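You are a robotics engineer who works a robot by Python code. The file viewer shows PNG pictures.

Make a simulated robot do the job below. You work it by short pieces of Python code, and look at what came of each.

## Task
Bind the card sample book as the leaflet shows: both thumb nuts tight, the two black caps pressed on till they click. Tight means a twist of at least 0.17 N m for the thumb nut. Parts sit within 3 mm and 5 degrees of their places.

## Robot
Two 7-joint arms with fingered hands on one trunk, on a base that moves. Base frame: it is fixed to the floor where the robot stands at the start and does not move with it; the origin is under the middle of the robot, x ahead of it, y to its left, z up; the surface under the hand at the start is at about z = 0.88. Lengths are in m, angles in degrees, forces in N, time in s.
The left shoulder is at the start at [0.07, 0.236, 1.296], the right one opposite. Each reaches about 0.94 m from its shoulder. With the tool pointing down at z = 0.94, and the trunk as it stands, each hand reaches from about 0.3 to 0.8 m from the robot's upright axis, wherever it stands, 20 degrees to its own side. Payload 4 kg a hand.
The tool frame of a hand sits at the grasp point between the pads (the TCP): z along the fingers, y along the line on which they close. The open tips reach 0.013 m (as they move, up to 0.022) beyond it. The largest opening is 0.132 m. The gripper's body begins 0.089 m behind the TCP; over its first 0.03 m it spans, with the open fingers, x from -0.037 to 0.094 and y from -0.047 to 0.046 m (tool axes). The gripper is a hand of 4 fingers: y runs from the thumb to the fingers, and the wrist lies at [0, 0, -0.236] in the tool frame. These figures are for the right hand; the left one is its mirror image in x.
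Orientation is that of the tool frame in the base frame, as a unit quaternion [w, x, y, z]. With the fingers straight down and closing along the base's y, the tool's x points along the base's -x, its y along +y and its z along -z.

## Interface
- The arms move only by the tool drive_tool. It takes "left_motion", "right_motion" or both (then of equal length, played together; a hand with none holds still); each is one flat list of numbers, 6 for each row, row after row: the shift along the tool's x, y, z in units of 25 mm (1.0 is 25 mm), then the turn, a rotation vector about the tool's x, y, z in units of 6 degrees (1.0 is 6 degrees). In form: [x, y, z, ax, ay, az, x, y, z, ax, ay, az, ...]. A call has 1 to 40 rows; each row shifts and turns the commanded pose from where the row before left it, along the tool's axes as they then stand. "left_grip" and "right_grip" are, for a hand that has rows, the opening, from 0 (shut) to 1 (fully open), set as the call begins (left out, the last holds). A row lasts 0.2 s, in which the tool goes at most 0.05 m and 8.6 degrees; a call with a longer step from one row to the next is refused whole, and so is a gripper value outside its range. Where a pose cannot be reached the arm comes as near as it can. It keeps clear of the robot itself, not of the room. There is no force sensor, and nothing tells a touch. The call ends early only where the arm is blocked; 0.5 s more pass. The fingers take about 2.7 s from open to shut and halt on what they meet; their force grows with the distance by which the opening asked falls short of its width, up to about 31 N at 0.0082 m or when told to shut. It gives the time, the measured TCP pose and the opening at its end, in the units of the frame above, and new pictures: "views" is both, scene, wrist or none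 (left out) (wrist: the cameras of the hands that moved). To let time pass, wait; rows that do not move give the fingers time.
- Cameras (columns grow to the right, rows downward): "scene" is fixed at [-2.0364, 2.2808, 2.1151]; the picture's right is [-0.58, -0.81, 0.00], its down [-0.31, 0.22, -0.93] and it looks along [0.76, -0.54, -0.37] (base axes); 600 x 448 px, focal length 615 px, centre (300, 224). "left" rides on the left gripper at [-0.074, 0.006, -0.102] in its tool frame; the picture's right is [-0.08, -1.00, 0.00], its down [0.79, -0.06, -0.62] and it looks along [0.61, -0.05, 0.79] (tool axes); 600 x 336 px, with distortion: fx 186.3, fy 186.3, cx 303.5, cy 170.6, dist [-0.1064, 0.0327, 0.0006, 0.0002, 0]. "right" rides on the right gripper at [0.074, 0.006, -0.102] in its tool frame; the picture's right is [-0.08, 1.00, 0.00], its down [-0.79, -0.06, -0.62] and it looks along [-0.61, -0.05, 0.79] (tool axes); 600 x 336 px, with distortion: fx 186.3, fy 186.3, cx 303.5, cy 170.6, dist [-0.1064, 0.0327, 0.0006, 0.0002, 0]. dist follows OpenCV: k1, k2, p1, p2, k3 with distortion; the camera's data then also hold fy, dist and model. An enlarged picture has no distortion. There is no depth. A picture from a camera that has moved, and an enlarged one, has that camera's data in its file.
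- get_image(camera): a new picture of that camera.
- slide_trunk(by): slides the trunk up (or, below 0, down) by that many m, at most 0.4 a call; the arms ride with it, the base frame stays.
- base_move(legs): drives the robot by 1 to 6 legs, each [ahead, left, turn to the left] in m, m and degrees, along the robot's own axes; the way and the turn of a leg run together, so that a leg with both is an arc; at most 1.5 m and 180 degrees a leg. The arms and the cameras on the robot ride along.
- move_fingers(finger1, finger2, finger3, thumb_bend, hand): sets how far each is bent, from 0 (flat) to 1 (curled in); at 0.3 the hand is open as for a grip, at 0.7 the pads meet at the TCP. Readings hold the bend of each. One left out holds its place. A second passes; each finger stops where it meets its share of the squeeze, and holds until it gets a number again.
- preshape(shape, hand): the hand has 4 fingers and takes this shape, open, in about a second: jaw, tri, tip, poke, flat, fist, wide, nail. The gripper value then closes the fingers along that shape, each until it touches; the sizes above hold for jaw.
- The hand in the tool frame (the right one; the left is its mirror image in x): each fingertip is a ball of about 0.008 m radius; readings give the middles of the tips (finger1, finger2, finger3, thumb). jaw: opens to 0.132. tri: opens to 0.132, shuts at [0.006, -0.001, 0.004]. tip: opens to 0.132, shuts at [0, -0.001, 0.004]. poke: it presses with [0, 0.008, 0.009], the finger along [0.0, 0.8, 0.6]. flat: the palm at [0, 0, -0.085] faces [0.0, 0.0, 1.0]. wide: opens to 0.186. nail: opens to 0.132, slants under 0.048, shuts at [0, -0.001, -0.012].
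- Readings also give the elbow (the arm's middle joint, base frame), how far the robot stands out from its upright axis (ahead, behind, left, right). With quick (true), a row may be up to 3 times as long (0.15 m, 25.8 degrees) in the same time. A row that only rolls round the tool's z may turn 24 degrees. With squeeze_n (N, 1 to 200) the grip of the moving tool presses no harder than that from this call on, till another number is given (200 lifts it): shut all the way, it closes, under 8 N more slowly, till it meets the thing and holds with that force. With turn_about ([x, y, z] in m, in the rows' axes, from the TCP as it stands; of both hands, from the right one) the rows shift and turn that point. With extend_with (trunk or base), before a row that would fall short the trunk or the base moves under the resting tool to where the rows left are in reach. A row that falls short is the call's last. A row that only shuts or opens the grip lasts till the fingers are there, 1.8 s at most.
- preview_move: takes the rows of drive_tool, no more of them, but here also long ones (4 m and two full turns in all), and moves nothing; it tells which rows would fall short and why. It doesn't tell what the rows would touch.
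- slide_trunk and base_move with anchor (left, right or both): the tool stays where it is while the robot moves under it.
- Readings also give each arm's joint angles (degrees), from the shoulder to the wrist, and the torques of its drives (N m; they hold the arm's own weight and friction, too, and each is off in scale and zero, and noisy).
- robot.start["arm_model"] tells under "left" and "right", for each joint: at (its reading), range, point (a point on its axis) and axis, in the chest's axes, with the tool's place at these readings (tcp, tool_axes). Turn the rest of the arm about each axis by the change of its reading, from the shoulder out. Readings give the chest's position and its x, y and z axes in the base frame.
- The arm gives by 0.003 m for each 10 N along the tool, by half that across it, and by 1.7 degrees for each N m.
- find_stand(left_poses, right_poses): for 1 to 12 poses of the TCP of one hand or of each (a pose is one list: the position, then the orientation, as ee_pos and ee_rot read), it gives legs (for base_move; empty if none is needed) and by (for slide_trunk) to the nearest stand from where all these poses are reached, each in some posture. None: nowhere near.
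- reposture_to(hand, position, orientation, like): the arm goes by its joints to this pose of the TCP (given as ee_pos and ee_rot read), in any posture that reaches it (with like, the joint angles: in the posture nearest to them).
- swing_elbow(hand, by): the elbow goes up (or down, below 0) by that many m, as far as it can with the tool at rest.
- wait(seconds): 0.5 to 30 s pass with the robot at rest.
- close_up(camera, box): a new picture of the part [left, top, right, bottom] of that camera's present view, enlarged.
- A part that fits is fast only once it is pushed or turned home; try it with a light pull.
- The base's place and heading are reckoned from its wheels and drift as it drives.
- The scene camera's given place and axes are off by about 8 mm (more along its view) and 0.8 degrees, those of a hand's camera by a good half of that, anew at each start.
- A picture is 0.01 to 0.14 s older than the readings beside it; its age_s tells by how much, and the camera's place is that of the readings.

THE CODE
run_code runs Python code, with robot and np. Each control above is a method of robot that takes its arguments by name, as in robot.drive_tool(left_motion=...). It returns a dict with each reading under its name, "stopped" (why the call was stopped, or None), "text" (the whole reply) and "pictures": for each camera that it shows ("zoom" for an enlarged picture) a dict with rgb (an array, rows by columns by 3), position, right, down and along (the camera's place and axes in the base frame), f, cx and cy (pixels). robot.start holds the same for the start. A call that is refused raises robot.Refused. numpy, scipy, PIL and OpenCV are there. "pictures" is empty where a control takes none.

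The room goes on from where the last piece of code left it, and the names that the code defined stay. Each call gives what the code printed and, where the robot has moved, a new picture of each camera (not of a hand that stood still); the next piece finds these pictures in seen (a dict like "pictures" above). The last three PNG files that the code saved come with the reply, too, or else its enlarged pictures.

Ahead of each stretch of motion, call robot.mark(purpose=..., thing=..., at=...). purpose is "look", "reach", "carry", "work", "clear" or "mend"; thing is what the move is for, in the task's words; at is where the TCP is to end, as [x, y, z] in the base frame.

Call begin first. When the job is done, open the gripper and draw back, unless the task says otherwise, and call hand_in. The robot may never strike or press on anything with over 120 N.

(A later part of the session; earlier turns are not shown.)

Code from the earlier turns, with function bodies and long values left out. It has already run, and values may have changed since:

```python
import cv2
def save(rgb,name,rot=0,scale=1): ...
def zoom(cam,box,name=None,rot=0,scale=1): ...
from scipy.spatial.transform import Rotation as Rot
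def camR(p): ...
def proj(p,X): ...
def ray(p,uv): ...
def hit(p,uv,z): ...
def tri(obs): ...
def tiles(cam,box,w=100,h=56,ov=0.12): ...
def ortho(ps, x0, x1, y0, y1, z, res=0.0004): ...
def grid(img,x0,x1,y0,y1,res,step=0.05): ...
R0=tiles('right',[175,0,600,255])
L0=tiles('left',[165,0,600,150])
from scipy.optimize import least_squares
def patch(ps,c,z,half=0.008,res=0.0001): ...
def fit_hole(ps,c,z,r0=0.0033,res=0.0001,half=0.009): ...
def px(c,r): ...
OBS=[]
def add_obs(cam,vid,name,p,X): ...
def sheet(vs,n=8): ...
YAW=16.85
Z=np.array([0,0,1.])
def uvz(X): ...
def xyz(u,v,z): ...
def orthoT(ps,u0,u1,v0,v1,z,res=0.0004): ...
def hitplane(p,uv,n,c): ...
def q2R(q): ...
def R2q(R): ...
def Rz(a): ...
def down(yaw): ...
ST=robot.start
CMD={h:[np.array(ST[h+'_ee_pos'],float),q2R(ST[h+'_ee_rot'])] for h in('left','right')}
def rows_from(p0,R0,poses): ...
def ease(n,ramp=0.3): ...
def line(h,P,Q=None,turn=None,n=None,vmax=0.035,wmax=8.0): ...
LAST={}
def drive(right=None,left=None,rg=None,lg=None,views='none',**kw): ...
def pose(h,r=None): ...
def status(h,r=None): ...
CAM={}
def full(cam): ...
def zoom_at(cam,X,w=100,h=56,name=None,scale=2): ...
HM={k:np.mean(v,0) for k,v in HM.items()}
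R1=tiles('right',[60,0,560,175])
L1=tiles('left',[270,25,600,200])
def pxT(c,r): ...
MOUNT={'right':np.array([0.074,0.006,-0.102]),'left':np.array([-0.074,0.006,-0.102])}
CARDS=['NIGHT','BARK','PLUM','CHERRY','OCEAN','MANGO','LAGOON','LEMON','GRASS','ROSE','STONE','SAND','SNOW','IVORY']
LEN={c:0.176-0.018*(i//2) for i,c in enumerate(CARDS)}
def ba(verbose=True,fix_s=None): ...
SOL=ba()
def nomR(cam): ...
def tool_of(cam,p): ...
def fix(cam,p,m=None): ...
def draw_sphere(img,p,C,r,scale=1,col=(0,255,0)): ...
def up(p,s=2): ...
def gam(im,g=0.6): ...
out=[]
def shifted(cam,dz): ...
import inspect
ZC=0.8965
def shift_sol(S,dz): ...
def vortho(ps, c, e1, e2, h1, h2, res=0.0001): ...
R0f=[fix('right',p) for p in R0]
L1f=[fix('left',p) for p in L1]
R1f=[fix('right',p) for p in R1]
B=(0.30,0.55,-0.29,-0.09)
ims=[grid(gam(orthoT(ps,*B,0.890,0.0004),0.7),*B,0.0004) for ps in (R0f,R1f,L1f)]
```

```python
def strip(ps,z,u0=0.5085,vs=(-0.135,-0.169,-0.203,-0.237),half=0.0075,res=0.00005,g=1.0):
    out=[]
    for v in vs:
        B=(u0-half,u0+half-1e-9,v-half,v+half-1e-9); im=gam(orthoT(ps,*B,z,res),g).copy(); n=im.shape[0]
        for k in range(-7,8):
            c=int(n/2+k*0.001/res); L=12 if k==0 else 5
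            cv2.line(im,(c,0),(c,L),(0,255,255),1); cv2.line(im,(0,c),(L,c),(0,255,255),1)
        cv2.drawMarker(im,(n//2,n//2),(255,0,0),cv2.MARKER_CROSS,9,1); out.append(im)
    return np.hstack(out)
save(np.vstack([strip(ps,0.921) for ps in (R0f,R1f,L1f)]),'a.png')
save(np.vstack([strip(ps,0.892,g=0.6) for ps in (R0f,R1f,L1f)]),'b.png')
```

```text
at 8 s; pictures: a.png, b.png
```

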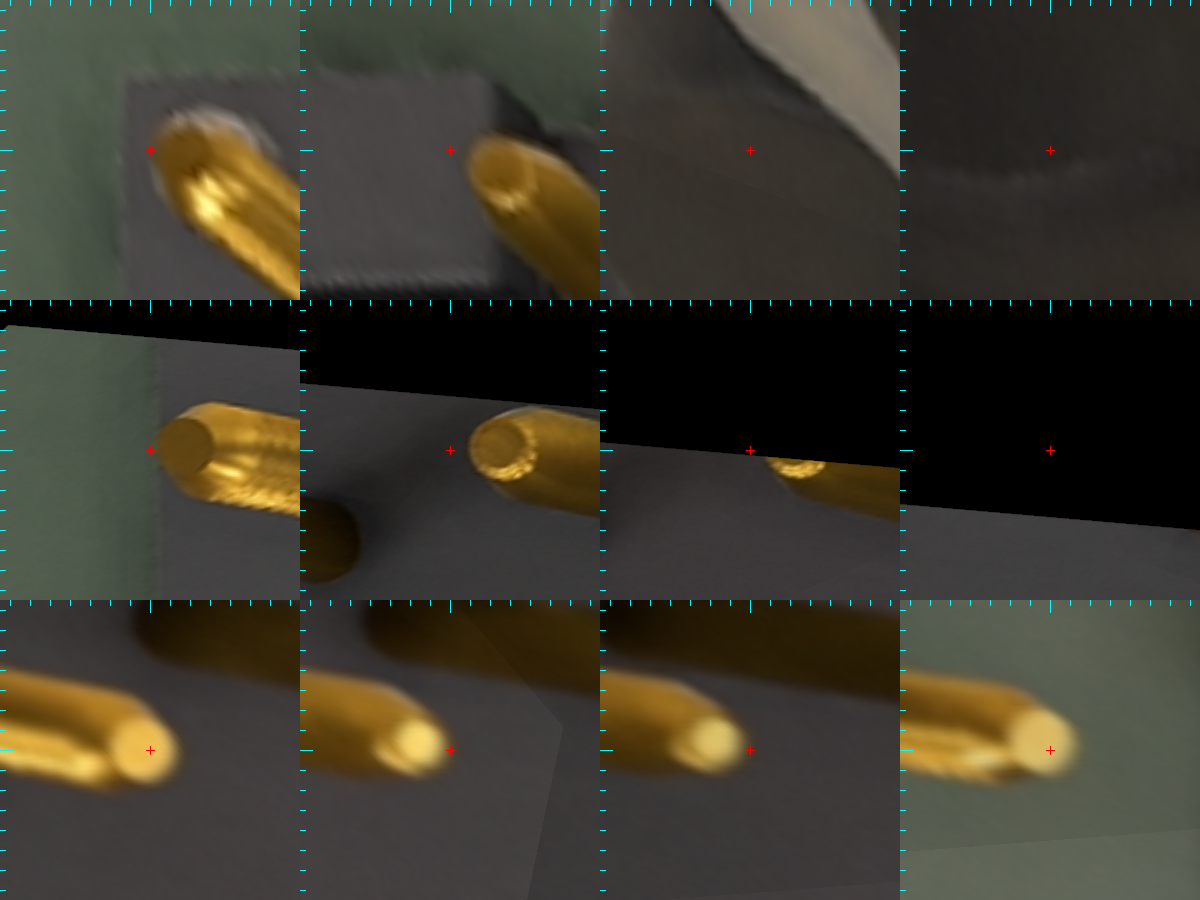

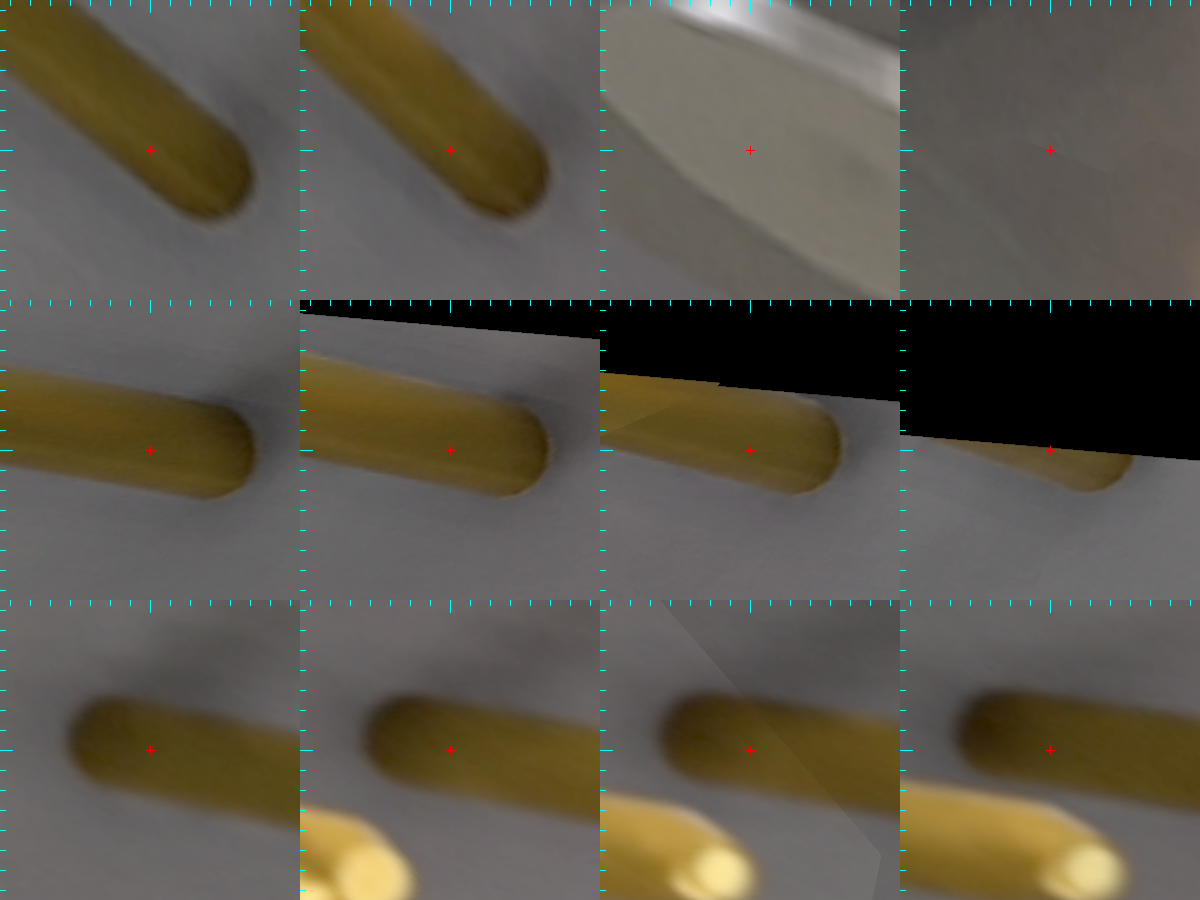

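```python
def add_fixed(cam,vid,name,pf,praw,X,sig=0.0004):
    # X seen in a picture with corrected pose pf
    d=camR(pf)@(np.asarray(X)-pf['position']); d/=np.linalg.norm(d)
    OBS.append(dict(cam=cam,vid=vid,name=name,d=d,o=np.array(praw['position'],float),R=camR(praw),sig=sig))
def spt(k,c,r,z): return xyz(0.5085-(r-150)*0.00005,(-0.135,-0.169,-0.203,-0.237)[k]-(c-300*k-150)*0.00005,z)
for cam,vid,pf,pr_,tips,bases in (('right','right0',R0f[0],R0[0],{0:(182,150),1:(498,164)},{0:(207,175),1:(502,172)}),
                           ('right','right1',R1f[0],R1[0],{0:(187,148),1:(500,146)},{0:(209,151),1:(502,149),2:(794,147)}),
                           ('left','left1',L1f[0],L1[0],{0:(144,149),1:(420,142),2:(717,140),3:(1043,142)},{0:(114,142),1:(411,140),2:(707,137),3:(1004,134)})):
    for k,q in tips.items(): X=spt(k,*q,0.921); HM['tip%d'%k]=X; add_fixed(cam,vid,'tip%d'%k,pf,pr_,X)
    for k,q in bases.items(): X=spt(k,*q,0.892); HM['base%d'%k]=X; add_fixed(cam,vid,'base%d'%k,pf,pr_,X)
OBS=[o for o in OBS if o['name'] not in('tip2','tip3','base3')]
SOL=ba(False,0.034); shift_sol(SOL,ZC-SOL['z'])
for k in sorted(SOL['P']):
    if k[:3] in('tip','bas'): print(k,uvz(SOL['P'][k]).round(4))
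for k,a in SOL['m'].items(): print(k,(a[:3]*1000).round(2),np.degrees(a[3:]).round(2))
print({c:(round(v[0],4),round(v[1],4),round(np.degrees(v[2]),2)) for c,v in SOL['C'].items()})
OFF={c:min(LEN[c]/2-0.012,0.055) for c in CARDS}
YH={'right':180+YAW,'left':YAW}
def grasp_pose(h,c,dz=0.0):
    u,v,a=SOL['C'][c]; return xyz(u-OFF[c],v,ZC-0.001+0.0045+dz),down(YH[h]+np.degrees(a))
P,Q=grasp_pose('right','NIGHT',0.014)
print(uvz(P))
print(robot.preview_move(right_motion=rows_from(*CMD['right'],line('right',P,Q)))['text'])
```

```text
base0 [ 0.5086 -0.136   0.8895]
base1 [ 0.5087 -0.17    0.8895]
base2 [ 0.5088 -0.204   0.8896]
tip0 [ 0.5086 -0.1361  0.92  ]
tip1 [ 0.5088 -0.1701  0.919 ]
right [-3.4   1.9  -0.78] [ 0.11 -0.56 -0.23]
left [ 2.88  2.04 -3.04] [0.35 0.39 0.06]
{'NIGHT': (np.float64(0.4521), np.float64(-0.3421), np.float64(0.31)), 'BARK': (np.float64(0.557), np.float64(-0.4244), np.float64(0.1)), 'PLUM': (np.float64(0.5542), np.float64(0.1351), np.float64(0.18)), 'CHERRY': (np.float64(0.4332), np.float64(0.0486), np.float64(0.07)), 'OCEAN': (np.float64(0.4161), np.float64(-0.5013), np.float64(0.17)), 'MANGO': (np.float64(0.5588), np.float64(-0.5878), np.float64(0.08)), 'LAGOON': (np.float64(0.5534), np.float64(-0.0274), np.float64(0.19)), 'LEMON': (np.float64(0.3972), np.float64(-0.0282), np.float64(0.24)), 'GRASS': (np.float64(0.3834), np.float64(-0.5916), np.float64(0.16)), 'ROSE': (np.float64(0.5585), np.float64(-0.5058), np.float64(0.06)), 'STONE': (np.float64(0.5527), np.float64(0.0519), np.float64(0.21)), 'SAND': (np.float64(0.3607), np.float64(0.1357), np.float64(0.18)), 'SNOW': (np.float64(0.3445), np.float64(-0.4244), np.float64(0.17)), 'IVORY': (np.float64(0.5552), np.float64(-0.3453), np.float64(0.21))}
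[ 0.39714551 -0.34211426  0.914     ]
every row is in reach
right fingertips at the last pose, as now bent (base frame): [[0.512, -0.246, 0.91], [0.49, -0.253, 0.91], [0.468, -0.259, 0.91], [0.464, -0.169, 0.911]]
at 8 s; pictures: scene
```

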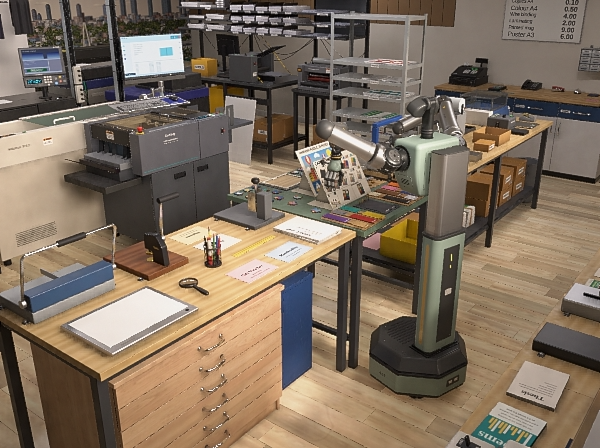

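```python
BIAS={}
def sense(h,show=True):
    p=full(h); P,R=tool_of(h,p)
    BIAS[h]=(P-CMD[h][0],R@CMD[h][1].T)
    if show: print(h,'tcp',uvz(P).round(4),'bias',(uvz(BIAS[h][0])*1000).round(2),uvz(np.degrees(Rot.from_matrix(BIAS[h][1]).as_rotvec())).round(2),'tilt',uvz(np.degrees(Rot.from_matrix(R@down(YH[h]).T).as_rotvec())).round(2))
    return P,R
def want(h,P,Q): return np.asarray(P)-BIAS[h][0],BIAS[h][1].T@Q
sense('right');sense('left')
robot.mark(purpose='reach',thing='NIGHT card',at=list(grasp_pose('right','NIGHT')[0]))
r=drive(line('right',*want('right',P,Q),vmax=0.025),rg=0.066/0.132)
status('right'); P,R=sense('right')
```

```text
right tcp [ 0.3981 -0.3321  1.0209] bias [-1.92  2.89  0.9 ] [-0.05  0.4  -0.34] tilt [-0.16  0.4  -0.34]
left tcp [0.4931 0.1411 1.0809] bias [-1.85  1.14  0.86] [ 0.11  0.43 -0.05] tilt [-0.01  0.43 -0.04]
right t 9.9 uvz [ 0.3975 -0.3444  0.914 ] err mm [-1.5  0.6  0.9] rot err [-0.1   0.06  0.21] w 0.0653
  tips [[0.0233, 0.0419, 0.0048], [-0.0001, 0.0399, 0.0058], [-0.0234, 0.041, 0.0049], [-0.0002, -0.0419, 0.0038]] q [-66.0, 146.3, 43.0, 113.0, -52.2, 5.9, -124.5] tq [18.02, 1.64, 7.8, -1.38, 0.31, -0.01, -0.11]
right tcp [ 0.3978 -0.3425  0.9143] bias [-1.25  2.54  1.23] [0.01 0.1  0.05] tilt [ 0.06 -0.29  0.71]
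at 10 s; pictures: scene, right
```

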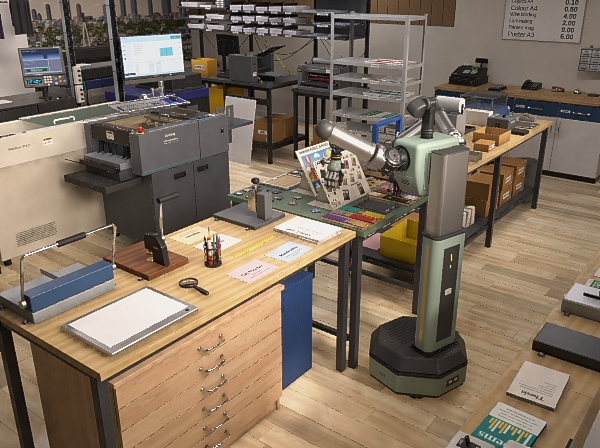

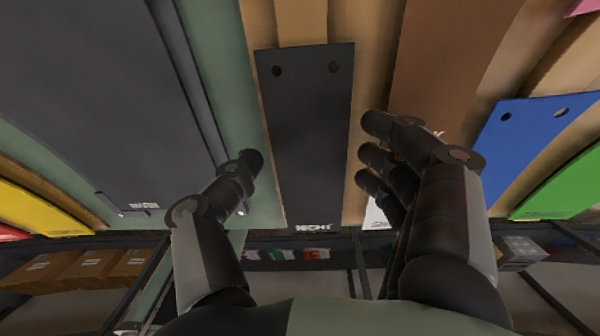

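```python
def see_holes(h,c,vid=None,Xs=None,z=None):
    out=[];vs=[]
    for i in (0,1):
        X=SOL['P'][c+str(i)] if Xs is None else Xs[i]
        p=zoom_at(h,X,w=70,h=44); q=fix(h,p)
        Y,d,e,v,_=fit_hole([q],X,X[2] if z is None else z); vs.append(v); out.append(Y)
        if vid: add_fixed(h,vid,c+str(i),q,p,Y,0.0004)
        print(c,i,uvz(Y).round(4),'d',round(d*1000,2),'e',round(e*1000,2),'vs model',(uvz(Y-X)*1000).round(2))
    print('spacing',np.linalg.norm(out[0]-out[1]).round(5))
    return out,vs
o,vs=see_holes('right','NIGHT','right2')
print(LAST['right_elbow'],LAST['left_elbow'],LAST['chest position'])
AM=ST['arm_model']
def fk(h,q,chest=None):
    m=AM[h]; R=np.eye(3); t=np.zeros(3); pts=[]
    for a0,qq,pt,ax in zip(m['at'],q,m['point'],m['axis']):
        pt=np.array(pt);ax=np.array(ax)/np.linalg.norm(ax); pts.append(R@pt+t)
        Ri=Rot.from_rotvec(ax*np.radians(qq-a0)).as_matrix(); t=t+R@(pt-Ri@pt); R=R@Ri
    c=np.array(chest if chest is not None else LAST['chest position']); A=np.array(LAST['chest axes']).T
    return c+A@(R@np.array(m['tcp'])+t),A@R@np.array(m['tool_axes']).T,[c+A@x for x in pts]
print(fk('right',LAST['right_joint angles'])[:2],pose('right'))
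def ik(h,P,Q,q0,ez=None,chest=None):
    rg=np.array(AM[h]['range'])
    def f(q):
        p,R,pts=fk(h,q,chest); e=list((p-P)*1000)+list(np.degrees(Rot.from_matrix(R@Q.T).as_rotvec())*3)
        if ez is not None: e.append((pts[3][2]-ez)*100)
        return np.r_[e,(q-q0)*0.001]
    s=least_squares(f,np.clip(q0,rg[:,0]+.01,rg[:,1]-.01),bounds=(rg[:,0],rg[:,1])); return s.x,np.linalg.norm(s.fun[:6]),fk(h,s.x,chest)[2][3]
q0=np.array(LAST['right_joint angles'])
tests={c:grasp_pose('right',c) for c in ('NIGHT','SNOW','GRASS','MANGO','IVORY')}
tests['postL']=(xyz(0.455,-0.153,0.91),down(YH['right'])); tests['postR']=(xyz(0.455,-0.221,0.91),down(YH['right']))
for k,(P,Q) in tests.items():
    for ez in (1.4,1.3,1.2):
        q,e,el=ik('right',P,Q,q0,ez); print(k,ez,q.round(0),round(e,2),el.round(3))
```

```text
NIGHT 0 [ 0.453  -0.3254  0.8965] d 6.49 e 0.03 vs model [ 0.98 -0.29  0.  ]
NIGHT 1 [ 0.4533 -0.3597  0.8965] d 6.49 e 0.05 vs model [ 1.01 -0.59  0.  ]
spacing 0.0343
[0.353, -0.4132, 1.394] [0.2441, 0.4921, 1.4565] [0.0043, 0.0012, 1.2964]
(array([ 0.47753286, -0.21215595,  0.91756112]), array([[ 0.95299374,  0.30293822,  0.00839819],
       [ 0.30293896, -0.95300982,  0.00114323],
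       [ 0.00835029,  0.00145199, -0.99998394]])) (array([ 0.4803, -0.2144,  0.914 ]), array([[ 9.52543783e-01,  3.04343869e-01,  5.92877667e-03],
       [ 3.04343869e-01, -9.52561786e-01,  9.24121060e-04],
       [ 5.92877667e-03,  9.24121060e-04, -9.99981998e-01]]))
NIGHT 1.4 [ -66.  147.   39.  112.  -47.    5. -125.] 5.8 [ 0.356 -0.406  1.398]
NIGHT 1.3 [ -66.  147.   39.  112.  -47.    5. -125.] 5.8 [ 0.356 -0.406  1.398]
NIGHT 1.2 [ -66.  147.   39.  112.  -47.    5. -125.] 5.8 [ 0.356 -0.406  1.398]
SNOW 1.4 [ -59.  133.   29.  119.  -48.    2. -136.] 0.0 [ 0.297 -0.478  1.4  ]
SNOW 1.3 [ -66.  126.   41.  118.  -57.   -1. -139.] 0.56 [ 0.284 -0.501  1.366]
SNOW 1.2 [ -66.  126.   41.  119.  -57.   -1. -139.] 1.41 [ 0.282 -0.502  1.365]
GRASS 1.4 [ -57.  130.   16.   94.  -42.   18. -158.] 0.0 [ 0.281 -0.492  1.4  ]
GRASS 1.3 [ -66.  120.   38.   92.  -58.   11. -167.] 0.45 [ 0.257 -0.523  1.353]
GRASS 1.2 [ -66.  120.   38.   92.  -58.   11. -167.] 1.3 [ 0.255 -0.524  1.352]
MANGO 1.4 [ -66.  147.   18.   76.  -28.   28. -148.] 29.11 [ 0.354 -0.414  1.39 ]
MANGO 1.3 [ -66.  147.   18.   76.  -28.   28. -148.] 29.11 [ 0.354 -0.414  1.39 ]
MANGO 1.2 [ -66.  147.   18.   76.  -28.   28. -148.] 29.11 [ 0.354 -0.414  1.39 ]
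IVORY 1.4 [ -66.  147.   38.  100.  -35.   10. -132.] 60.71 [ 0.356 -0.406  1.397]
IVORY 1.3 [ -66.  147.   38.  100.  -35.   10. -132.] 60.71 [ 0.356 -0.406  1.397]
IVORY 1.2 [ -66.  147.   38.  100.  -35.   10. -132.] 60.71 [ 0.356 -0.406  1.397]
postL 1.4 [ -66.  147.   47.  121.  -33.    0. -115.] 95.84 [ 0.357 -0.403  1.401]
postL 1.3 [ -66.  147.   47.  121.  -32.    0. -115.] 95.84 [ 0.357 -0.403  1.401]
postL 1.2 [ -66.  147.   47.  121.  -32.    0. -115.] 95.84 [ 0.357 -0.403  1.401]
postR 1.4 [ -66.  147.   45.  117.  -38.    2. -119.] 65.26 [ 0.357 -0.404  1.4  ]
postR 1.3 [ -66.  147.   45.  117.  -38.    2. -119.] 65.26 [ 0.357 -0.404  1.4  ]
postR 1.2 [ -66.  147.   45.  117.  -38.    2. -119.] 65.26 [ 0.357 -0.404  1.4  ]
at 10 s; pictures: 125_zoom.png, 126_zoom.png
```

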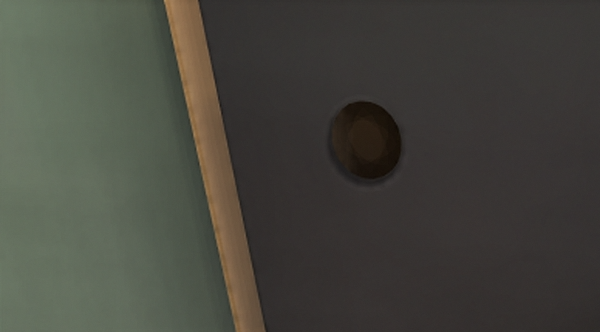

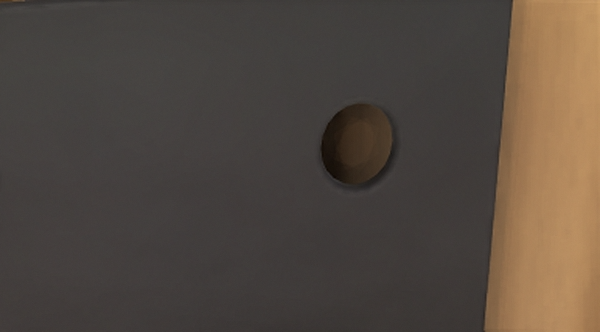

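```python
from scipy.optimize import minimize
def fkfast(h,q,dz=0):
    m=AM[h]; R=np.eye(3); t=np.zeros(3); el=None
    for i,(a0,qq,pt,ax) in enumerate(zip(m['at'],q,AMP[h],AMA[h])):
        if i==3: el=R@pt+t
        th=np.radians(qq-a0); K=AMK[h][i]; Ri=np.eye(3)+np.sin(th)*K+(1-np.cos(th))*K@K
        t=t+R@(pt-Ri@pt); R=R@Ri
    c=np.array([0.0048,0,1.2955+dz]); return c+R@AMT[h]+t,R@AMX[h],c+el
AMP={h:np.array(AM[h]['point']) for h in AM}; AMA={h:np.array([np.array(a)/np.linalg.norm(a) for a in AM[h]['axis']]) for h in AM}
AMK={h:[np.array([[0,-a[2],a[1]],[a[2],0,-a[0]],[-a[1],a[0],0]]) for a in AMA[h]] for h in AM}
AMT={h:np.array(AM[h]['tcp']) for h in AM}; AMX={h:np.array(AM[h]['tool_axes']).T for h in AM}
def ikm(h,P,Q,q0,dz=0):
    rg=np.array(AM[h]['range'])
    def f(q):
        p,R,el=fkfast(h,q,dz); E=R@Q.T
        mg=np.minimum(q-rg[:,0],rg[:,1]-q)
        return np.r_[(p-P)*1000,np.array([E[2,1]-E[1,2],E[0,2]-E[2,0],E[1,0]-E[0,1]])*90,np.maximum(0,30-mg)**2*0.001,(q-q0)*0.0005]
    s=least_squares(f,np.clip(q0,rg[:,0]+.1,rg[:,1]-.1),bounds=(rg[:,0],rg[:,1]),max_nfev=80); q=s.x
    return q,np.linalg.norm(s.fun[:6]),np.minimum(q-rg[:,0],rg[:,1]-q).min(),fkfast(h,q,dz)[2]
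tests['postL']=(xyz(0.487,-0.153,0.91),down(YH['right']))
tests['bar']=(xyz(0.735,-0.56,0.90),down(YAW+90)); tests['nut']=(xyz(0.65,-0.49,0.895),down(YAW+90)); tests['cap']=(xyz(0.67,-0.62,0.895),down(YAW+90)); tests['postnut']=(xyz(0.5086,-0.136,0.92),down(YAW+90))
for dz in (0,-0.1,-0.2,-0.3):
    for fam,qs in (('A',q0),('B',np.array([120,40,-130,110,-52,6,-124.]))):
        s=''
        for k,(P,Q) in tests.items():
            qq=qs.copy()
            if k in('bar','nut','cap','postnut'): qq[6]+=90
            q,e,mg,el=ikm('right',P,Q,qq,dz); s+=' %s:%s'%(k,('%.0f'%mg if e<1 else 'X%.0f'%e))
        print(dz,fam,s)
ql=np.array(LAST['left_joint angles'])
testsL={c:grasp_pose('left',c) for c in ('PLUM','SAND','LEMON','LAGOON','STONE','CHERRY')}
testsL['postL']=(xyz(0.487,-0.153,0.91),down(YAW)); testsL['postR']=(xyz(0.487,-0.221,0.91),down(YAW)); testsL['postR2']=(xyz(0.455,-0.221,0.91),down(YAW))
for dz in (0,-0.1,-0.2,-0.3):
    s=''
    for k,(P,Q) in testsL.items():
        q,e,mg,el=ikm('left',P,Q,ql,dz); s+=' %s:%s'%(k,('%.0f'%mg if e<1 else 'X%.0f'%e))
    print(dz,'left',s)
```

```text
0 A  NIGHT:X6 SNOW:9 GRASS:11 MANGO:X30 IVORY:X62 postL:X108 postR:X67 bar:X163 nut:X110 cap:X131 postnut:X120
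0 B  NIGHT:22 SNOW:19 GRASS:3 MANGO:4 IVORY:22 postL:25 postR:24 bar:X76 nut:X21 cap:X59 postnut:24
-0.1 A  NIGHT:4 SNOW:19 GRASS:13 MANGO:X5 IVORY:X34 postL:X78 postR:X40 bar:X128 nut:X77 cap:X96 postnut:X91
-0.1 B  NIGHT:19 SNOW:13 GRASS:3 MANGO:2 IVORY:20 postL:25 postR:24 bar:X71 nut:X18 cap:X55 postnut:25
-0.2 A  NIGHT:5 SNOW:16 GRASS:10 MANGO:X9 IVORY:X26 postL:X68 postR:X31 bar:X113 nut:X68 cap:X85 postnut:X81
-0.2 B  NIGHT:17 SNOW:9 GRASS:1 MANGO:X4 IVORY:17 postL:25 postR:23 bar:X74 nut:X24 cap:X59 postnut:24
-0.3 A  NIGHT:1 SNOW:10 GRASS:4 MANGO:X26 IVORY:X36 postL:X71 postR:X37 bar:X115 nut:X74 cap:X92 postnut:X85
-0.3 B  NIGHT:15 SNOW:5 GRASS:X18 MANGO:X22 IVORY:11 postL:23 postR:21 bar:X84 nut:X37 cap:X70 postnut:22
0 left  PLUM:20 SAND:X9 LEMON:15 LAGOON:24 STONE:22 CHERRY:11 postL:25 postR:16 postR2:16
-0.1 left  PLUM:16 SAND:X36 LEMON:9 LAGOON:23 STONE:20 CHERRY:4 postL:25 postR:17 postR2:17
-0.2 left  PLUM:13 SAND:X40 LEMON:8 LAGOON:22 STONE:18 CHERRY:3 postL:25 postR:16 postR2:17
-0.3 left  PLUM:9 SAND:X17 LEMON:14 LAGOON:20 STONE:16 CHERRY:9 postL:23 postR:13 postR2:15
at 10 s; pictures: none, as the robot has not moved
```

```python
def rel(P,Q,st):
    u,v,hd=st; Rb=Rz(hd); return Rb.T@(P-xyz(u,v,0)),Rb.T@Q
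qB=np.array([120,40,-130,110,-52,6,-124.])
for st in ((0,-0.10,YAW),(0,-0.15,YAW),(0,-0.2,YAW),(0,-0.25,YAW),(0,-0.2,8),(-0.02,-0.2,YAW+6)):
  for dz in (0.05,0):
    s=''
    for k,(P,Q) in tests.items():
        qq=qB.copy()
        if k in('bar','nut','cap','postnut'): qq[6]+=90
        q,e,mg,el=ikm('right',*rel(P,Q,st),qq,dz); s+=' %s:%s'%(k,('%.0f'%mg if e<1 else 'X%.0f'%e))
    s+=' | '
    for k,(P,Q) in testsL.items():
        q,e,mg,el=ikm('left',*rel(P,Q,st),ql,dz); s+=' %s:%s'%(k,('%.0f'%mg if e<1 else 'X%.0f'%e))
    print(st,dz,s)
st=(0,-0.2,YAW)
for k in('postL','bar'):
    print(k,'A',ikm('right',*rel(*tests[k],st),q0,0)[:3])
p=zoom('scene',[300,225,500,410],'a.png',0,2)
print(LAST['stands out'])
```

```text
(0, -0.1, 16.85) 0.05  NIGHT:22 SNOW:13 GRASS:12 MANGO:15 IVORY:24 postL:25 postR:24 bar:X27 nut:22 cap:X8 postnut:25 |  PLUM:24 SAND:11 LEMON:22 LAGOON:25 STONE:24 CHERRY:21 postL:20 postR:10 postR2:11
(0, -0.1, 16.85) 0  NIGHT:18 SNOW:7 GRASS:14 MANGO:15 IVORY:22 postL:25 postR:24 bar:X23 nut:20 cap:X5 postnut:25 |  PLUM:22 SAND:6 LEMON:17 LAGOON:24 STONE:23 CHERRY:16 postL:20 postR:10 postR2:11
(0, -0.15, 16.85) 0.05  NIGHT:23 SNOW:11 GRASS:19 MANGO:22 IVORY:24 postL:25 postR:25 bar:X20 nut:23 cap:3 postnut:25 |  PLUM:23 SAND:12 LEMON:18 LAGOON:25 STONE:24 CHERRY:20 postL:25 postR:17 postR2:18
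(0, -0.15, 16.85) 0  NIGHT:18 SNOW:5 GRASS:9 MANGO:18 IVORY:23 postL:25 postR:25 bar:X16 nut:20 cap:11 postnut:25 |  PLUM:21 SAND:7 LEMON:13 LAGOON:24 STONE:22 CHERRY:15 postL:25 postR:18 postR2:19
(0, -0.2, 16.85) 0.05  NIGHT:23 SNOW:10 GRASS:19 MANGO:23 IVORY:24 postL:21 postR:25 bar:X15 nut:23 cap:20 postnut:18 |  PLUM:23 SAND:14 LEMON:16 LAGOON:24 STONE:24 CHERRY:19 postL:25 postR:24 postR2:25
(0, -0.2, 16.85) 0  NIGHT:20 SNOW:5 GRASS:11 MANGO:19 IVORY:23 postL:21 postR:25 bar:X11 nut:21 cap:18 postnut:18 |  PLUM:20 SAND:9 LEMON:10 LAGOON:23 STONE:22 CHERRY:14 postL:25 postR:25 postR2:25
(0, -0.25, 16.85) 0.05  NIGHT:24 SNOW:11 GRASS:17 MANGO:23 IVORY:25 postL:14 postR:24 bar:X11 nut:23 cap:21 postnut:10 |  PLUM:23 SAND:18 LEMON:14 LAGOON:24 STONE:23 CHERRY:21 postL:25 postR:25 postR2:25
(0, -0.25, 16.85) 0  NIGHT:23 SNOW:6 GRASS:12 MANGO:20 IVORY:24 postL:14 postR:24 bar:X7 nut:21 cap:19 postnut:11 |  PLUM:19 SAND:11 LEMON:9 LAGOON:22 STONE:21 CHERRY:15 postL:24 postR:25 postR2:25
(0, -0.2, 8) 0.05  NIGHT:25 SNOW:16 GRASS:21 MANGO:24 IVORY:25 postL:11 postR:21 bar:X34 nut:21 cap:X8 postnut:6 |  PLUM:21 SAND:10 LEMON:10 LAGOON:23 STONE:23 CHERRY:14 postL:24 postR:25 postR2:25
(0, -0.2, 8) 0  NIGHT:25 SNOW:11 GRASS:17 MANGO:21 IVORY:24 postL:11 postR:22 bar:X29 nut:19 cap:X4 postnut:7 |  PLUM:16 SAND:4 LEMON:4 LAGOON:21 STONE:19 CHERRY:8 postL:24 postR:25 postR2:25
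(-0.02, -0.2, 22.85) 0.05  NIGHT:23 SNOW:10 GRASS:18 MANGO:22 IVORY:24 postL:25 postR:25 bar:X13 nut:23 cap:21 postnut:24 |  PLUM:24 SAND:21 LEMON:23 LAGOON:25 STONE:24 CHERRY:23 postL:25 postR:16 postR2:18
(-0.02, -0.2, 22.85) 0  NIGHT:19 SNOW:4 GRASS:16 MANGO:17 IVORY:22 postL:25 postR:25 bar:X10 nut:20 cap:18 postnut:25 |  PLUM:21 SAND:16 LEMON:18 LAGOON:24 STONE:23 CHERRY:21 postL:25 postR:17 postR2:18
postL A (array([-66.        , 147.        ,  46.95403501, 122.0775507 ,
       -25.95346519,  -0.9808248 , -97.36972053]), np.float64(134.02229111285678), np.float64(2.842170943040401e-14))
bar A (array([ -66.        ,  147.        ,   -1.82794722,   74.44782467,
         29.75655382,   22.75371774, -172.        ]), np.float64(97.06610164301046), np.float64(8.111555871437304e-11))
[0.58, 0.288, 0.572, 0.491]
at 10 s; pictures: a.png
```

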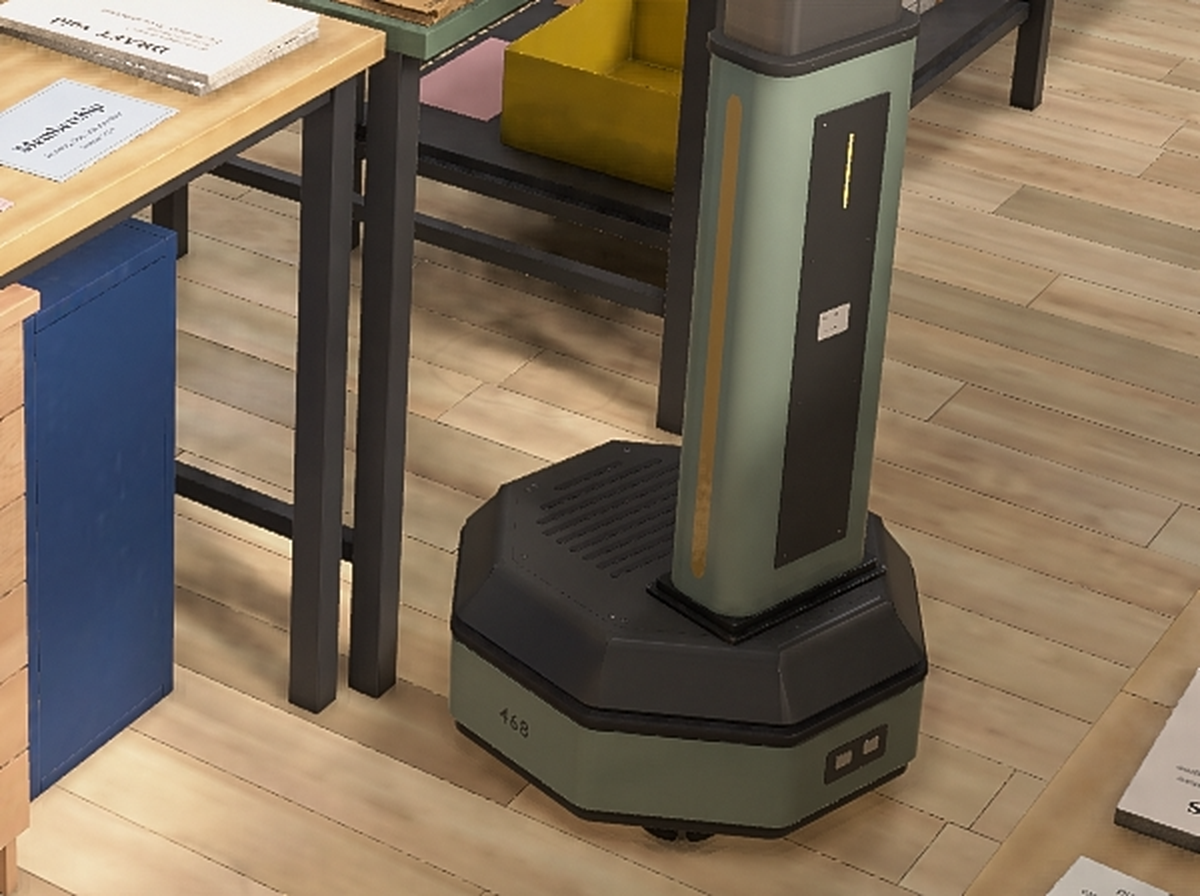

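```python
R0f=[fix('right',p) for p in R0]
B=(0.58,0.80,-0.68,-0.44)
save(np.hstack([grid(orthoT(R0f,*B,z,0.0004),*B,0.0004) for z in (0.896,0.884)]),'a.png')
for st in ((0,-0.2,YAW),(0.02,-0.2,YAW),(0.03,-0.21,YAW),(0.04,-0.21,YAW+3)):
  for dz in (0.10,0.06,0):
    s=''
    for k,(P,Q) in tests.items():
        qq=qB.copy()
        if k in('bar','nut','cap','postnut'): qq[6]+=90
        q,e,mg,el=ikm('right',*rel(P,Q,st),qq,dz); s+=' %s:%s'%(k,('%.0f'%mg if e<1 else 'X%.0f'%e))
        if k=='bar': qb=q
    s+=' | '
    for k,(P,Q) in testsL.items():
        q,e,mg,el=ikm('left',*rel(P,Q,st),ql,dz); s+=' %s:%s'%(k,('%.0f'%mg if e<1 else 'X%.0f'%e))
    print(st,dz,s,qb.round(0))
```

```text
(0, -0.2, 16.85) 0.1  NIGHT:25 SNOW:17 GRASS:27 MANGO:27 IVORY:26 postL:20 postR:25 bar:X22 nut:25 cap:7 postnut:17 |  PLUM:26 SAND:21 LEMON:22 LAGOON:26 STONE:26 CHERRY:25 postL:26 postR:24 postR2:24 [  76.   11. -147.   15.  -41.   46.  -54.]
(0, -0.2, 16.85) 0.06  NIGHT:24 SNOW:12 GRASS:21 MANGO:23 IVORY:25 postL:21 postR:25 bar:X16 nut:23 cap:19 postnut:18 |  PLUM:24 SAND:16 LEMON:17 LAGOON:24 STONE:24 CHERRY:21 postL:25 postR:24 postR2:25 [  81.   11. -147.   17.  -47.   48.  -57.]
(0, -0.2, 16.85) 0  NIGHT:20 SNOW:5 GRASS:11 MANGO:19 IVORY:23 postL:21 postR:25 bar:X11 nut:21 cap:18 postnut:18 |  PLUM:20 SAND:9 LEMON:10 LAGOON:23 STONE:22 CHERRY:14 postL:25 postR:25 postR2:25 [  87.   11. -147.   19.  -54.   50.  -62.]
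(0.02, -0.2, 16.85) 0.1  NIGHT:24 SNOW:14 GRASS:24 MANGO:27 IVORY:26 postL:21 postR:25 bar:X11 nut:26 cap:24 postnut:18 |  PLUM:26 SAND:18 LEMON:19 LAGOON:26 STONE:26 CHERRY:22 postL:25 postR:24 postR2:25 [  77.   11. -147.   16.  -44.   47.  -56.]
(0.02, -0.2, 16.85) 0.06  NIGHT:23 SNOW:9 GRASS:19 MANGO:23 IVORY:25 postL:21 postR:25 bar:X6 nut:24 cap:22 postnut:18 |  PLUM:23 SAND:13 LEMON:14 LAGOON:24 STONE:24 CHERRY:17 postL:25 postR:25 postR2:25 [  81.   11. -147.   18.  -50.   49.  -59.]
(0.02, -0.2, 16.85) 0  NIGHT:16 SNOW:1 GRASS:10 MANGO:18 IVORY:23 postL:22 postR:26 bar:X1 nut:21 cap:19 postnut:19 |  PLUM:19 SAND:6 LEMON:7 LAGOON:23 STONE:21 CHERRY:11 postL:25 postR:25 postR2:25 [  87.   12. -147.   21.  -58.   51.  -64.]
(0.03, -0.21, 16.85) 0.1  NIGHT:24 SNOW:13 GRASS:22 MANGO:27 IVORY:26 postL:20 postR:25 bar:X6 nut:26 cap:25 postnut:17 |  PLUM:26 SAND:17 LEMON:17 LAGOON:26 STONE:26 CHERRY:21 postL:25 postR:25 postR2:25 [  77.   10. -147.   16.  -46.   47.  -56.]
(0.03, -0.21, 16.85) 0.06  NIGHT:22 SNOW:7 GRASS:17 MANGO:23 IVORY:25 postL:20 postR:25 bar:0 nut:24 cap:23 postnut:17 |  PLUM:23 SAND:12 LEMON:12 LAGOON:24 STONE:24 CHERRY:16 postL:25 postR:25 postR2:25 [  81.   11. -147.   19.  -51.   49.  -59.]
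(0.03, -0.21, 16.85) 0  NIGHT:15 SNOW:0 GRASS:10 MANGO:18 IVORY:24 postL:21 postR:26 bar:10 nut:21 cap:20 postnut:18 |  PLUM:19 SAND:5 LEMON:5 LAGOON:23 STONE:21 CHERRY:9 postL:25 postR:26 postR2:26 [  88.   13. -137.   23.  -65.   42.  -70.]
(0.04, -0.21, 19.85) 0.1  NIGHT:23 SNOW:10 GRASS:19 MANGO:27 IVORY:26 postL:23 postR:25 bar:12 nut:26 cap:26 postnut:20 |  PLUM:26 SAND:17 LEMON:18 LAGOON:26 STONE:26 CHERRY:21 postL:25 postR:23 postR2:23 [  78.   16. -135.   20.  -56.   38.  -66.]
(0.04, -0.21, 19.85) 0.06  NIGHT:18 SNOW:4 GRASS:14 MANGO:23 IVORY:24 postL:23 postR:25 bar:21 nut:24 cap:24 postnut:21 |  PLUM:23 SAND:12 LEMON:12 LAGOON:24 STONE:24 CHERRY:16 postL:25 postR:23 postR2:23 [  83.   21. -126.   29.  -63.   29.  -70.]
(0.04, -0.21, 19.85) 0  NIGHT:11 SNOW:X12 GRASS:7 MANGO:17 IVORY:23 postL:24 postR:26 bar:18 nut:21 cap:20 postnut:21 |  PLUM:19 SAND:5 LEMON:5 LAGOON:23 STONE:22 CHERRY:9 postL:25 postR:23 postR2:24 [  92.   26. -128.   41.  -66.   28.  -66.]
at 10 s; pictures: a.png
```

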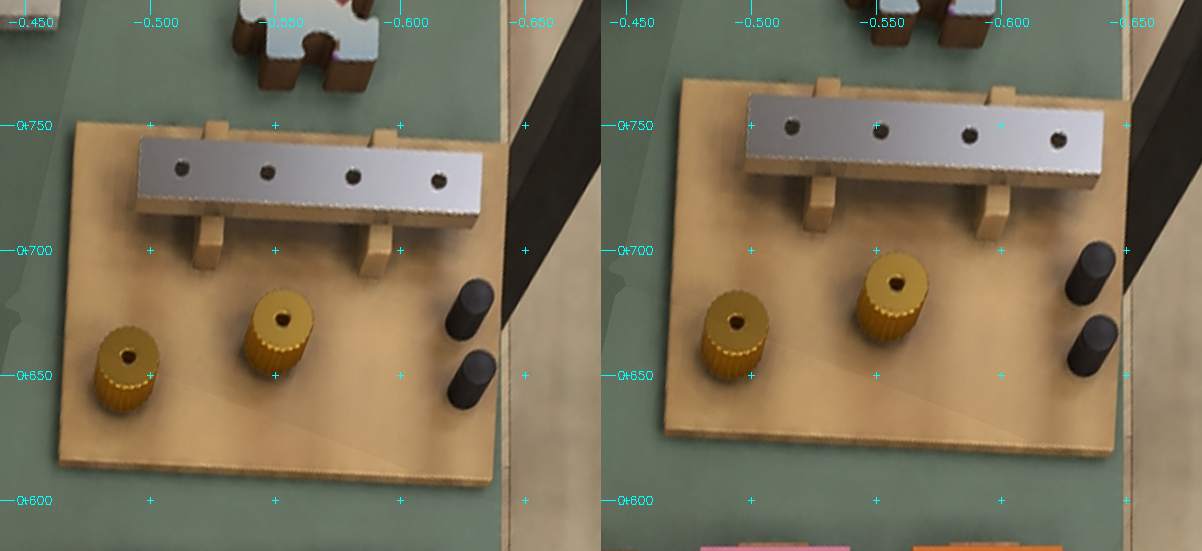

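```python
pr=line('right',np.array([0.41,-0.28,1.10]),down(180-3))
# rise first, then draw back
p0=CMD['right'][0]
pr=[(np.array([p0[0]+(P[0]-p0[0])*s,p0[1]+(P[1]-p0[1])*s,P[2]]),Q) for (P,Q),s in zip(pr,ease(len(pr)))]
t=robot.preview_move(right_motion=rows_from(*CMD['right'],pr))['text']; print(t)
if t.startswith('every row'):
    robot.mark(purpose='reach',thing='NIGHT card (stand from which cards, posts and small parts are all in reach)',at=list(xyz(0.40,-0.342,0.90)))
    drive(pr); status('right')
    r=robot.slide_trunk(by=0.08); LAST.update(r); print(r['stopped'],r['right_ee_pos'],r['left_ee_pos'])
    tgt=xyz(0.035,-0.21,0); th=np.radians(19.85)
    print(tgt)
```

```text
every row is in reach
right fingertips at the last pose, as now bent (base frame): [[0.429, -0.321, 1.096], [0.406, -0.319, 1.096], [0.383, -0.318, 1.096], [0.41, -0.237, 1.097]]
right t 12.2 uvz [ 0.3108 -0.3847  1.1007] err mm [-0.4  2.1  0.7] rot err [-0.4  -0.11  0.14] w 0.0653
  tips [[0.0233, 0.0419, 0.0048], [-0.0001, 0.0399, 0.0058], [-0.0234, 0.041, 0.0049], [-0.0002, -0.0419, 0.0038]] q [-33.0, 129.4, 43.3, 130.7, -70.0, 25.5, -106.8] tq [11.54, 7.8, 8.0, -4.3, 0.13, 0.13, -0.09]
None [0.4086, -0.2783, 1.1795] [0.4312, 0.2766, 1.161]
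[ 0.09436943 -0.1908387   0.        ]
at 14 s; pictures: scene, right, left
```

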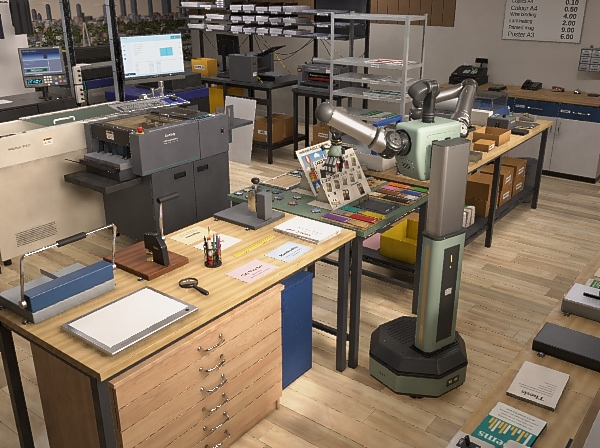

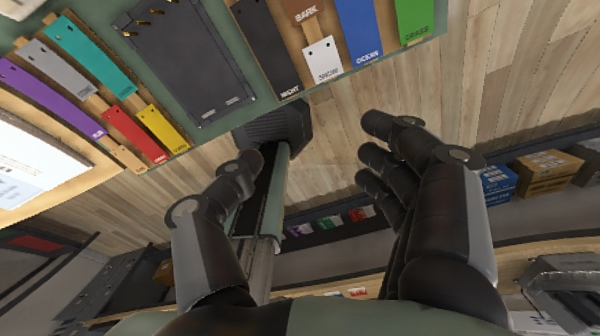

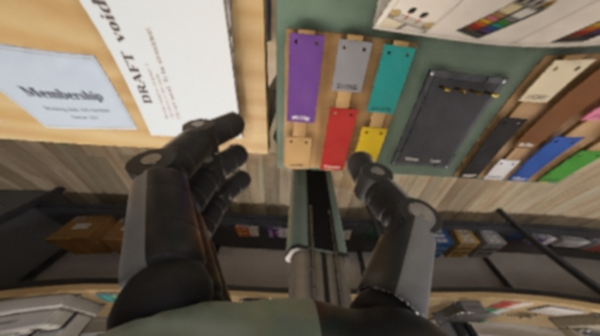

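```python
def auto_holes(h,vid,names,maxe=0.00012):
    full(h); vs=[]; q0_=fix(h,CAM[h])
    for c in names:
        Xs=[SOL['P'][c+str(i)] for i in (0,1)]
        uv=proj(q0_,np.array(Xs))
        if (uv[:,0]<8).any() or (uv[:,0]>592).any() or (uv[:,1]<8).any() or (uv[:,1]>328).any(): print(c,'out'); continue
        p=zoom_at(h,(Xs[0]+Xs[1])/2); q=fix(h,p)
        for i,X in enumerate(Xs):
            Y,d,e,v,_=fit_hole([q],X,X[2]); vs.append(v); ok=e<maxe and 0.0058<d<0.007
            print(c,i,(uvz(Y-X)*1000).round(2)[:2],round(d*1000,2),round(e*1000,2),ok)
            if ok and vid: add_fixed(h,vid,c+str(i),q,p,Y,0.0003)
    return vs
vs=auto_holes('right','right3',['STONE','LAGOON','LEMON','CHERRY','SAND','SNOW'])
vs+=auto_holes('left','left3',['PLUM','STONE','LAGOON','SAND','CHERRY','LEMON','IVORY','NIGHT','SNOW'])
save(sheet(vs,10),'a.png')
SOL=ba(True,0.034); shift_sol(SOL,ZC-SOL['z'])
r=robot.base_move(legs=[[0.0604,-0.2052,19.85]]); LAST.update(r); print(r['text'])
```

```text
STONE 0 [ 0.58 -1.48] 6.51 0.05 True
STONE 1 [ 0.64 -1.42] 6.48 0.06 True
LAGOON 0 [ 0.6  -1.46] 6.44 0.04 True
LAGOON 1 [ 0.66 -1.43] 6.44 0.05 True
LEMON 0 [ 0.61 -1.62] 6.47 0.04 True
LEMON 1 [ 0.62 -1.68] 6.49 0.06 True
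CHERRY 0 [ 0.65 -1.75] 6.41 0.06 True
CHERRY 1 [ 0.72 -1.62] 6.4 0.07 True
SAND 0 [ 0.64 -1.83] 6.55 0.1 True
SAND 1 [ 0.67 -1.75] 6.42 0.09 True
SNOW 0 [ 1.1  -1.62] 6.25 0.04 True
SNOW 1 [ 1.13 -1.56] 6.25 0.06 True
PLUM 0 [ 0.57 -0.03] 6.29 0.05 True
PLUM 1 [ 0.59 -0.21] 6.31 0.02 True
STONE 0 [ 0.55 -0.55] 6.33 0.03 True
STONE 1 [ 0.54 -0.67] 6.24 0.05 True
LAGOON 0 [ 0.71 -1.05] 6.23 0.04 True
LAGOON 1 [ 0.77 -1.25] 6.29 0.04 True
SAND 0 [-0.36 -0.36] 6.23 0.05 True
SAND 1 [-0.34 -0.55] 6.2 0.05 True
CHERRY 0 [-0.05 -0.61] 6.55 0.08 True
CHERRY 1 [-0.14 -0.71] 6.28 0.05 True
LEMON 0 [-0.08 -1.12] 6.13 0.08 True
LEMON 1 [-0.09 -1.26] 6.17 0.06 True
IVORY 0 [ 0.95 -3.38] 6.3 0.05 True
IVORY 1 [ 0.97 -3.68] 6.38 0.06 True
NIGHT 0 [ 0.48 -3.28] 6.36 0.13 False
NIGHT 1 [ 0.38 -3.6 ] 6.61 0.23 False
SNOW 0 [-0.22 -3.89] 6.75 0.28 False
SNOW 1 [-0.08 -4.31] 6.69 0.23 False
rms 0.3314563165207268 z 0.8942585332055134 +- 0.002890569522990404 s 0.03400009375099235 +- 9.942239135329193e-06
right [-3.65  0.81  1.54] [ 0.11 -0.53 -0.27]
left [ 3.09  0.66 -0.63] [0.34 0.4  0.01]
sd [0.47 1.82 2.29] [0.86 2.04 2.4 ]
left0 [0.19 0.25 0.48] [-0.05  0.01  0.06]
left1 [ 0.1  -0.16  0.58] [-0.02 -0.06 -0.  ]
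left3 [-0.21 -0.22 -1.33] [ 0.05  0.04 -0.04]
right0 [-0.12 -0.02  0.24] [0.02 0.02 0.05]
right1 [ 0.64 -0.41  0.22] [ 0.03 -0.02 -0.01]
right2 [-0.34 -0.03 -0.73] [-0.    0.01 -0.01]
right3 [-0.2   0.59  0.17] [ 0.02  0.02 -0.03]
NIGHT [ 0.4524 -0.3423] 0.39
BARK [ 0.5573 -0.4245] 0.15
PLUM [0.5539 0.1351] 0.23
CHERRY [0.4329 0.0484] 0.1
OCEAN [ 0.4165 -0.5015] 0.24
MANGO [ 0.5593 -0.5878] 0.14
LAGOON [ 0.5533 -0.0275] 0.27
LEMON [ 0.397  -0.0284] 0.29
GRASS [ 0.384  -0.5918] 0.23
ROSE [ 0.5589 -0.5059] 0.12
STONE [0.5524 0.0518] 0.26
SAND [0.3603 0.1354] 0.25
SNOW [ 0.3448 -0.4247] 0.24
IVORY [ 0.5554 -0.3454] 0.26
base0 [ 0.5086 -0.1361  0.8872]
base1 [ 0.5087 -0.1701  0.8873]
base2 [ 0.5089 -0.2041  0.8873]
tip0 [ 0.5085 -0.1363  0.9178]
tip1 [ 0.5088 -0.1702  0.9168]
time: 16.0
left_ee_pos: [0.4137, 0.211, 1.1625]
left_ee_rot: [0.0, -0.308, 0.952, 0.001]
left_gripper_width: 0.0698
left_shape: jaw
left_bend: [0.49, 0.49, 0.49, 0.49]
left_fingertips: [[-0.0235, 0.0436, 0.0051], [0.0002, 0.0435, 0.0053], [0.0226, 0.0439, 0.0047], [-0.0003, -0.0443, 0.0045]]
left_joint angles: [137.0, 51.6, -129.5, 126.1, -73.7, 21.7, -95.4]
left_joint torques: [13.7, -6.57, 6.61, -2.27, -0.03, 0.01, -0.12]
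left_elbow: [0.1667, 0.3555, 1.5359]
right_ee_pos: [0.5723, -0.3225, 1.1799]
right_ee_rot: [0.0, 0.99, 0.139, -0.001]
right_gripper_width: 0.0653
right_shape: jaw
right_bend: [0.5, 0.5, 0.5, 0.5]
right_fingertips: [[0.0233, 0.0419, 0.0048], [-0.0001, 0.0399, 0.0058], [-0.0234, 0.041, 0.0049], [-0.0002, -0.0419, 0.0038]]
right_joint angles: [-32.9, 129.3, 43.4, 130.7, -70.1, 25.7, -106.8]
right_joint torques: [11.92, 7.15, 8.22, -3.14, 0.02, 0.03, 0.01]
right_elbow: [0.4604, -0.5887, 1.564]
trunk travel left (down, up): [-0.855, 0.085]
robot x, y, heading: [0.0917, -0.1933, 18.9]
stands out: [0.529, 0.288, 0.571, 0.572]
chest position: [0.0988, -0.191, 1.3746]
chest axes: [[0.9457, 0.3251, -0.0033], [-0.3251, 0.9457, 0.0008], [0.0034, 0.0003, 1.0]]
at 16 s; pictures: scene, right, left, a.png
```

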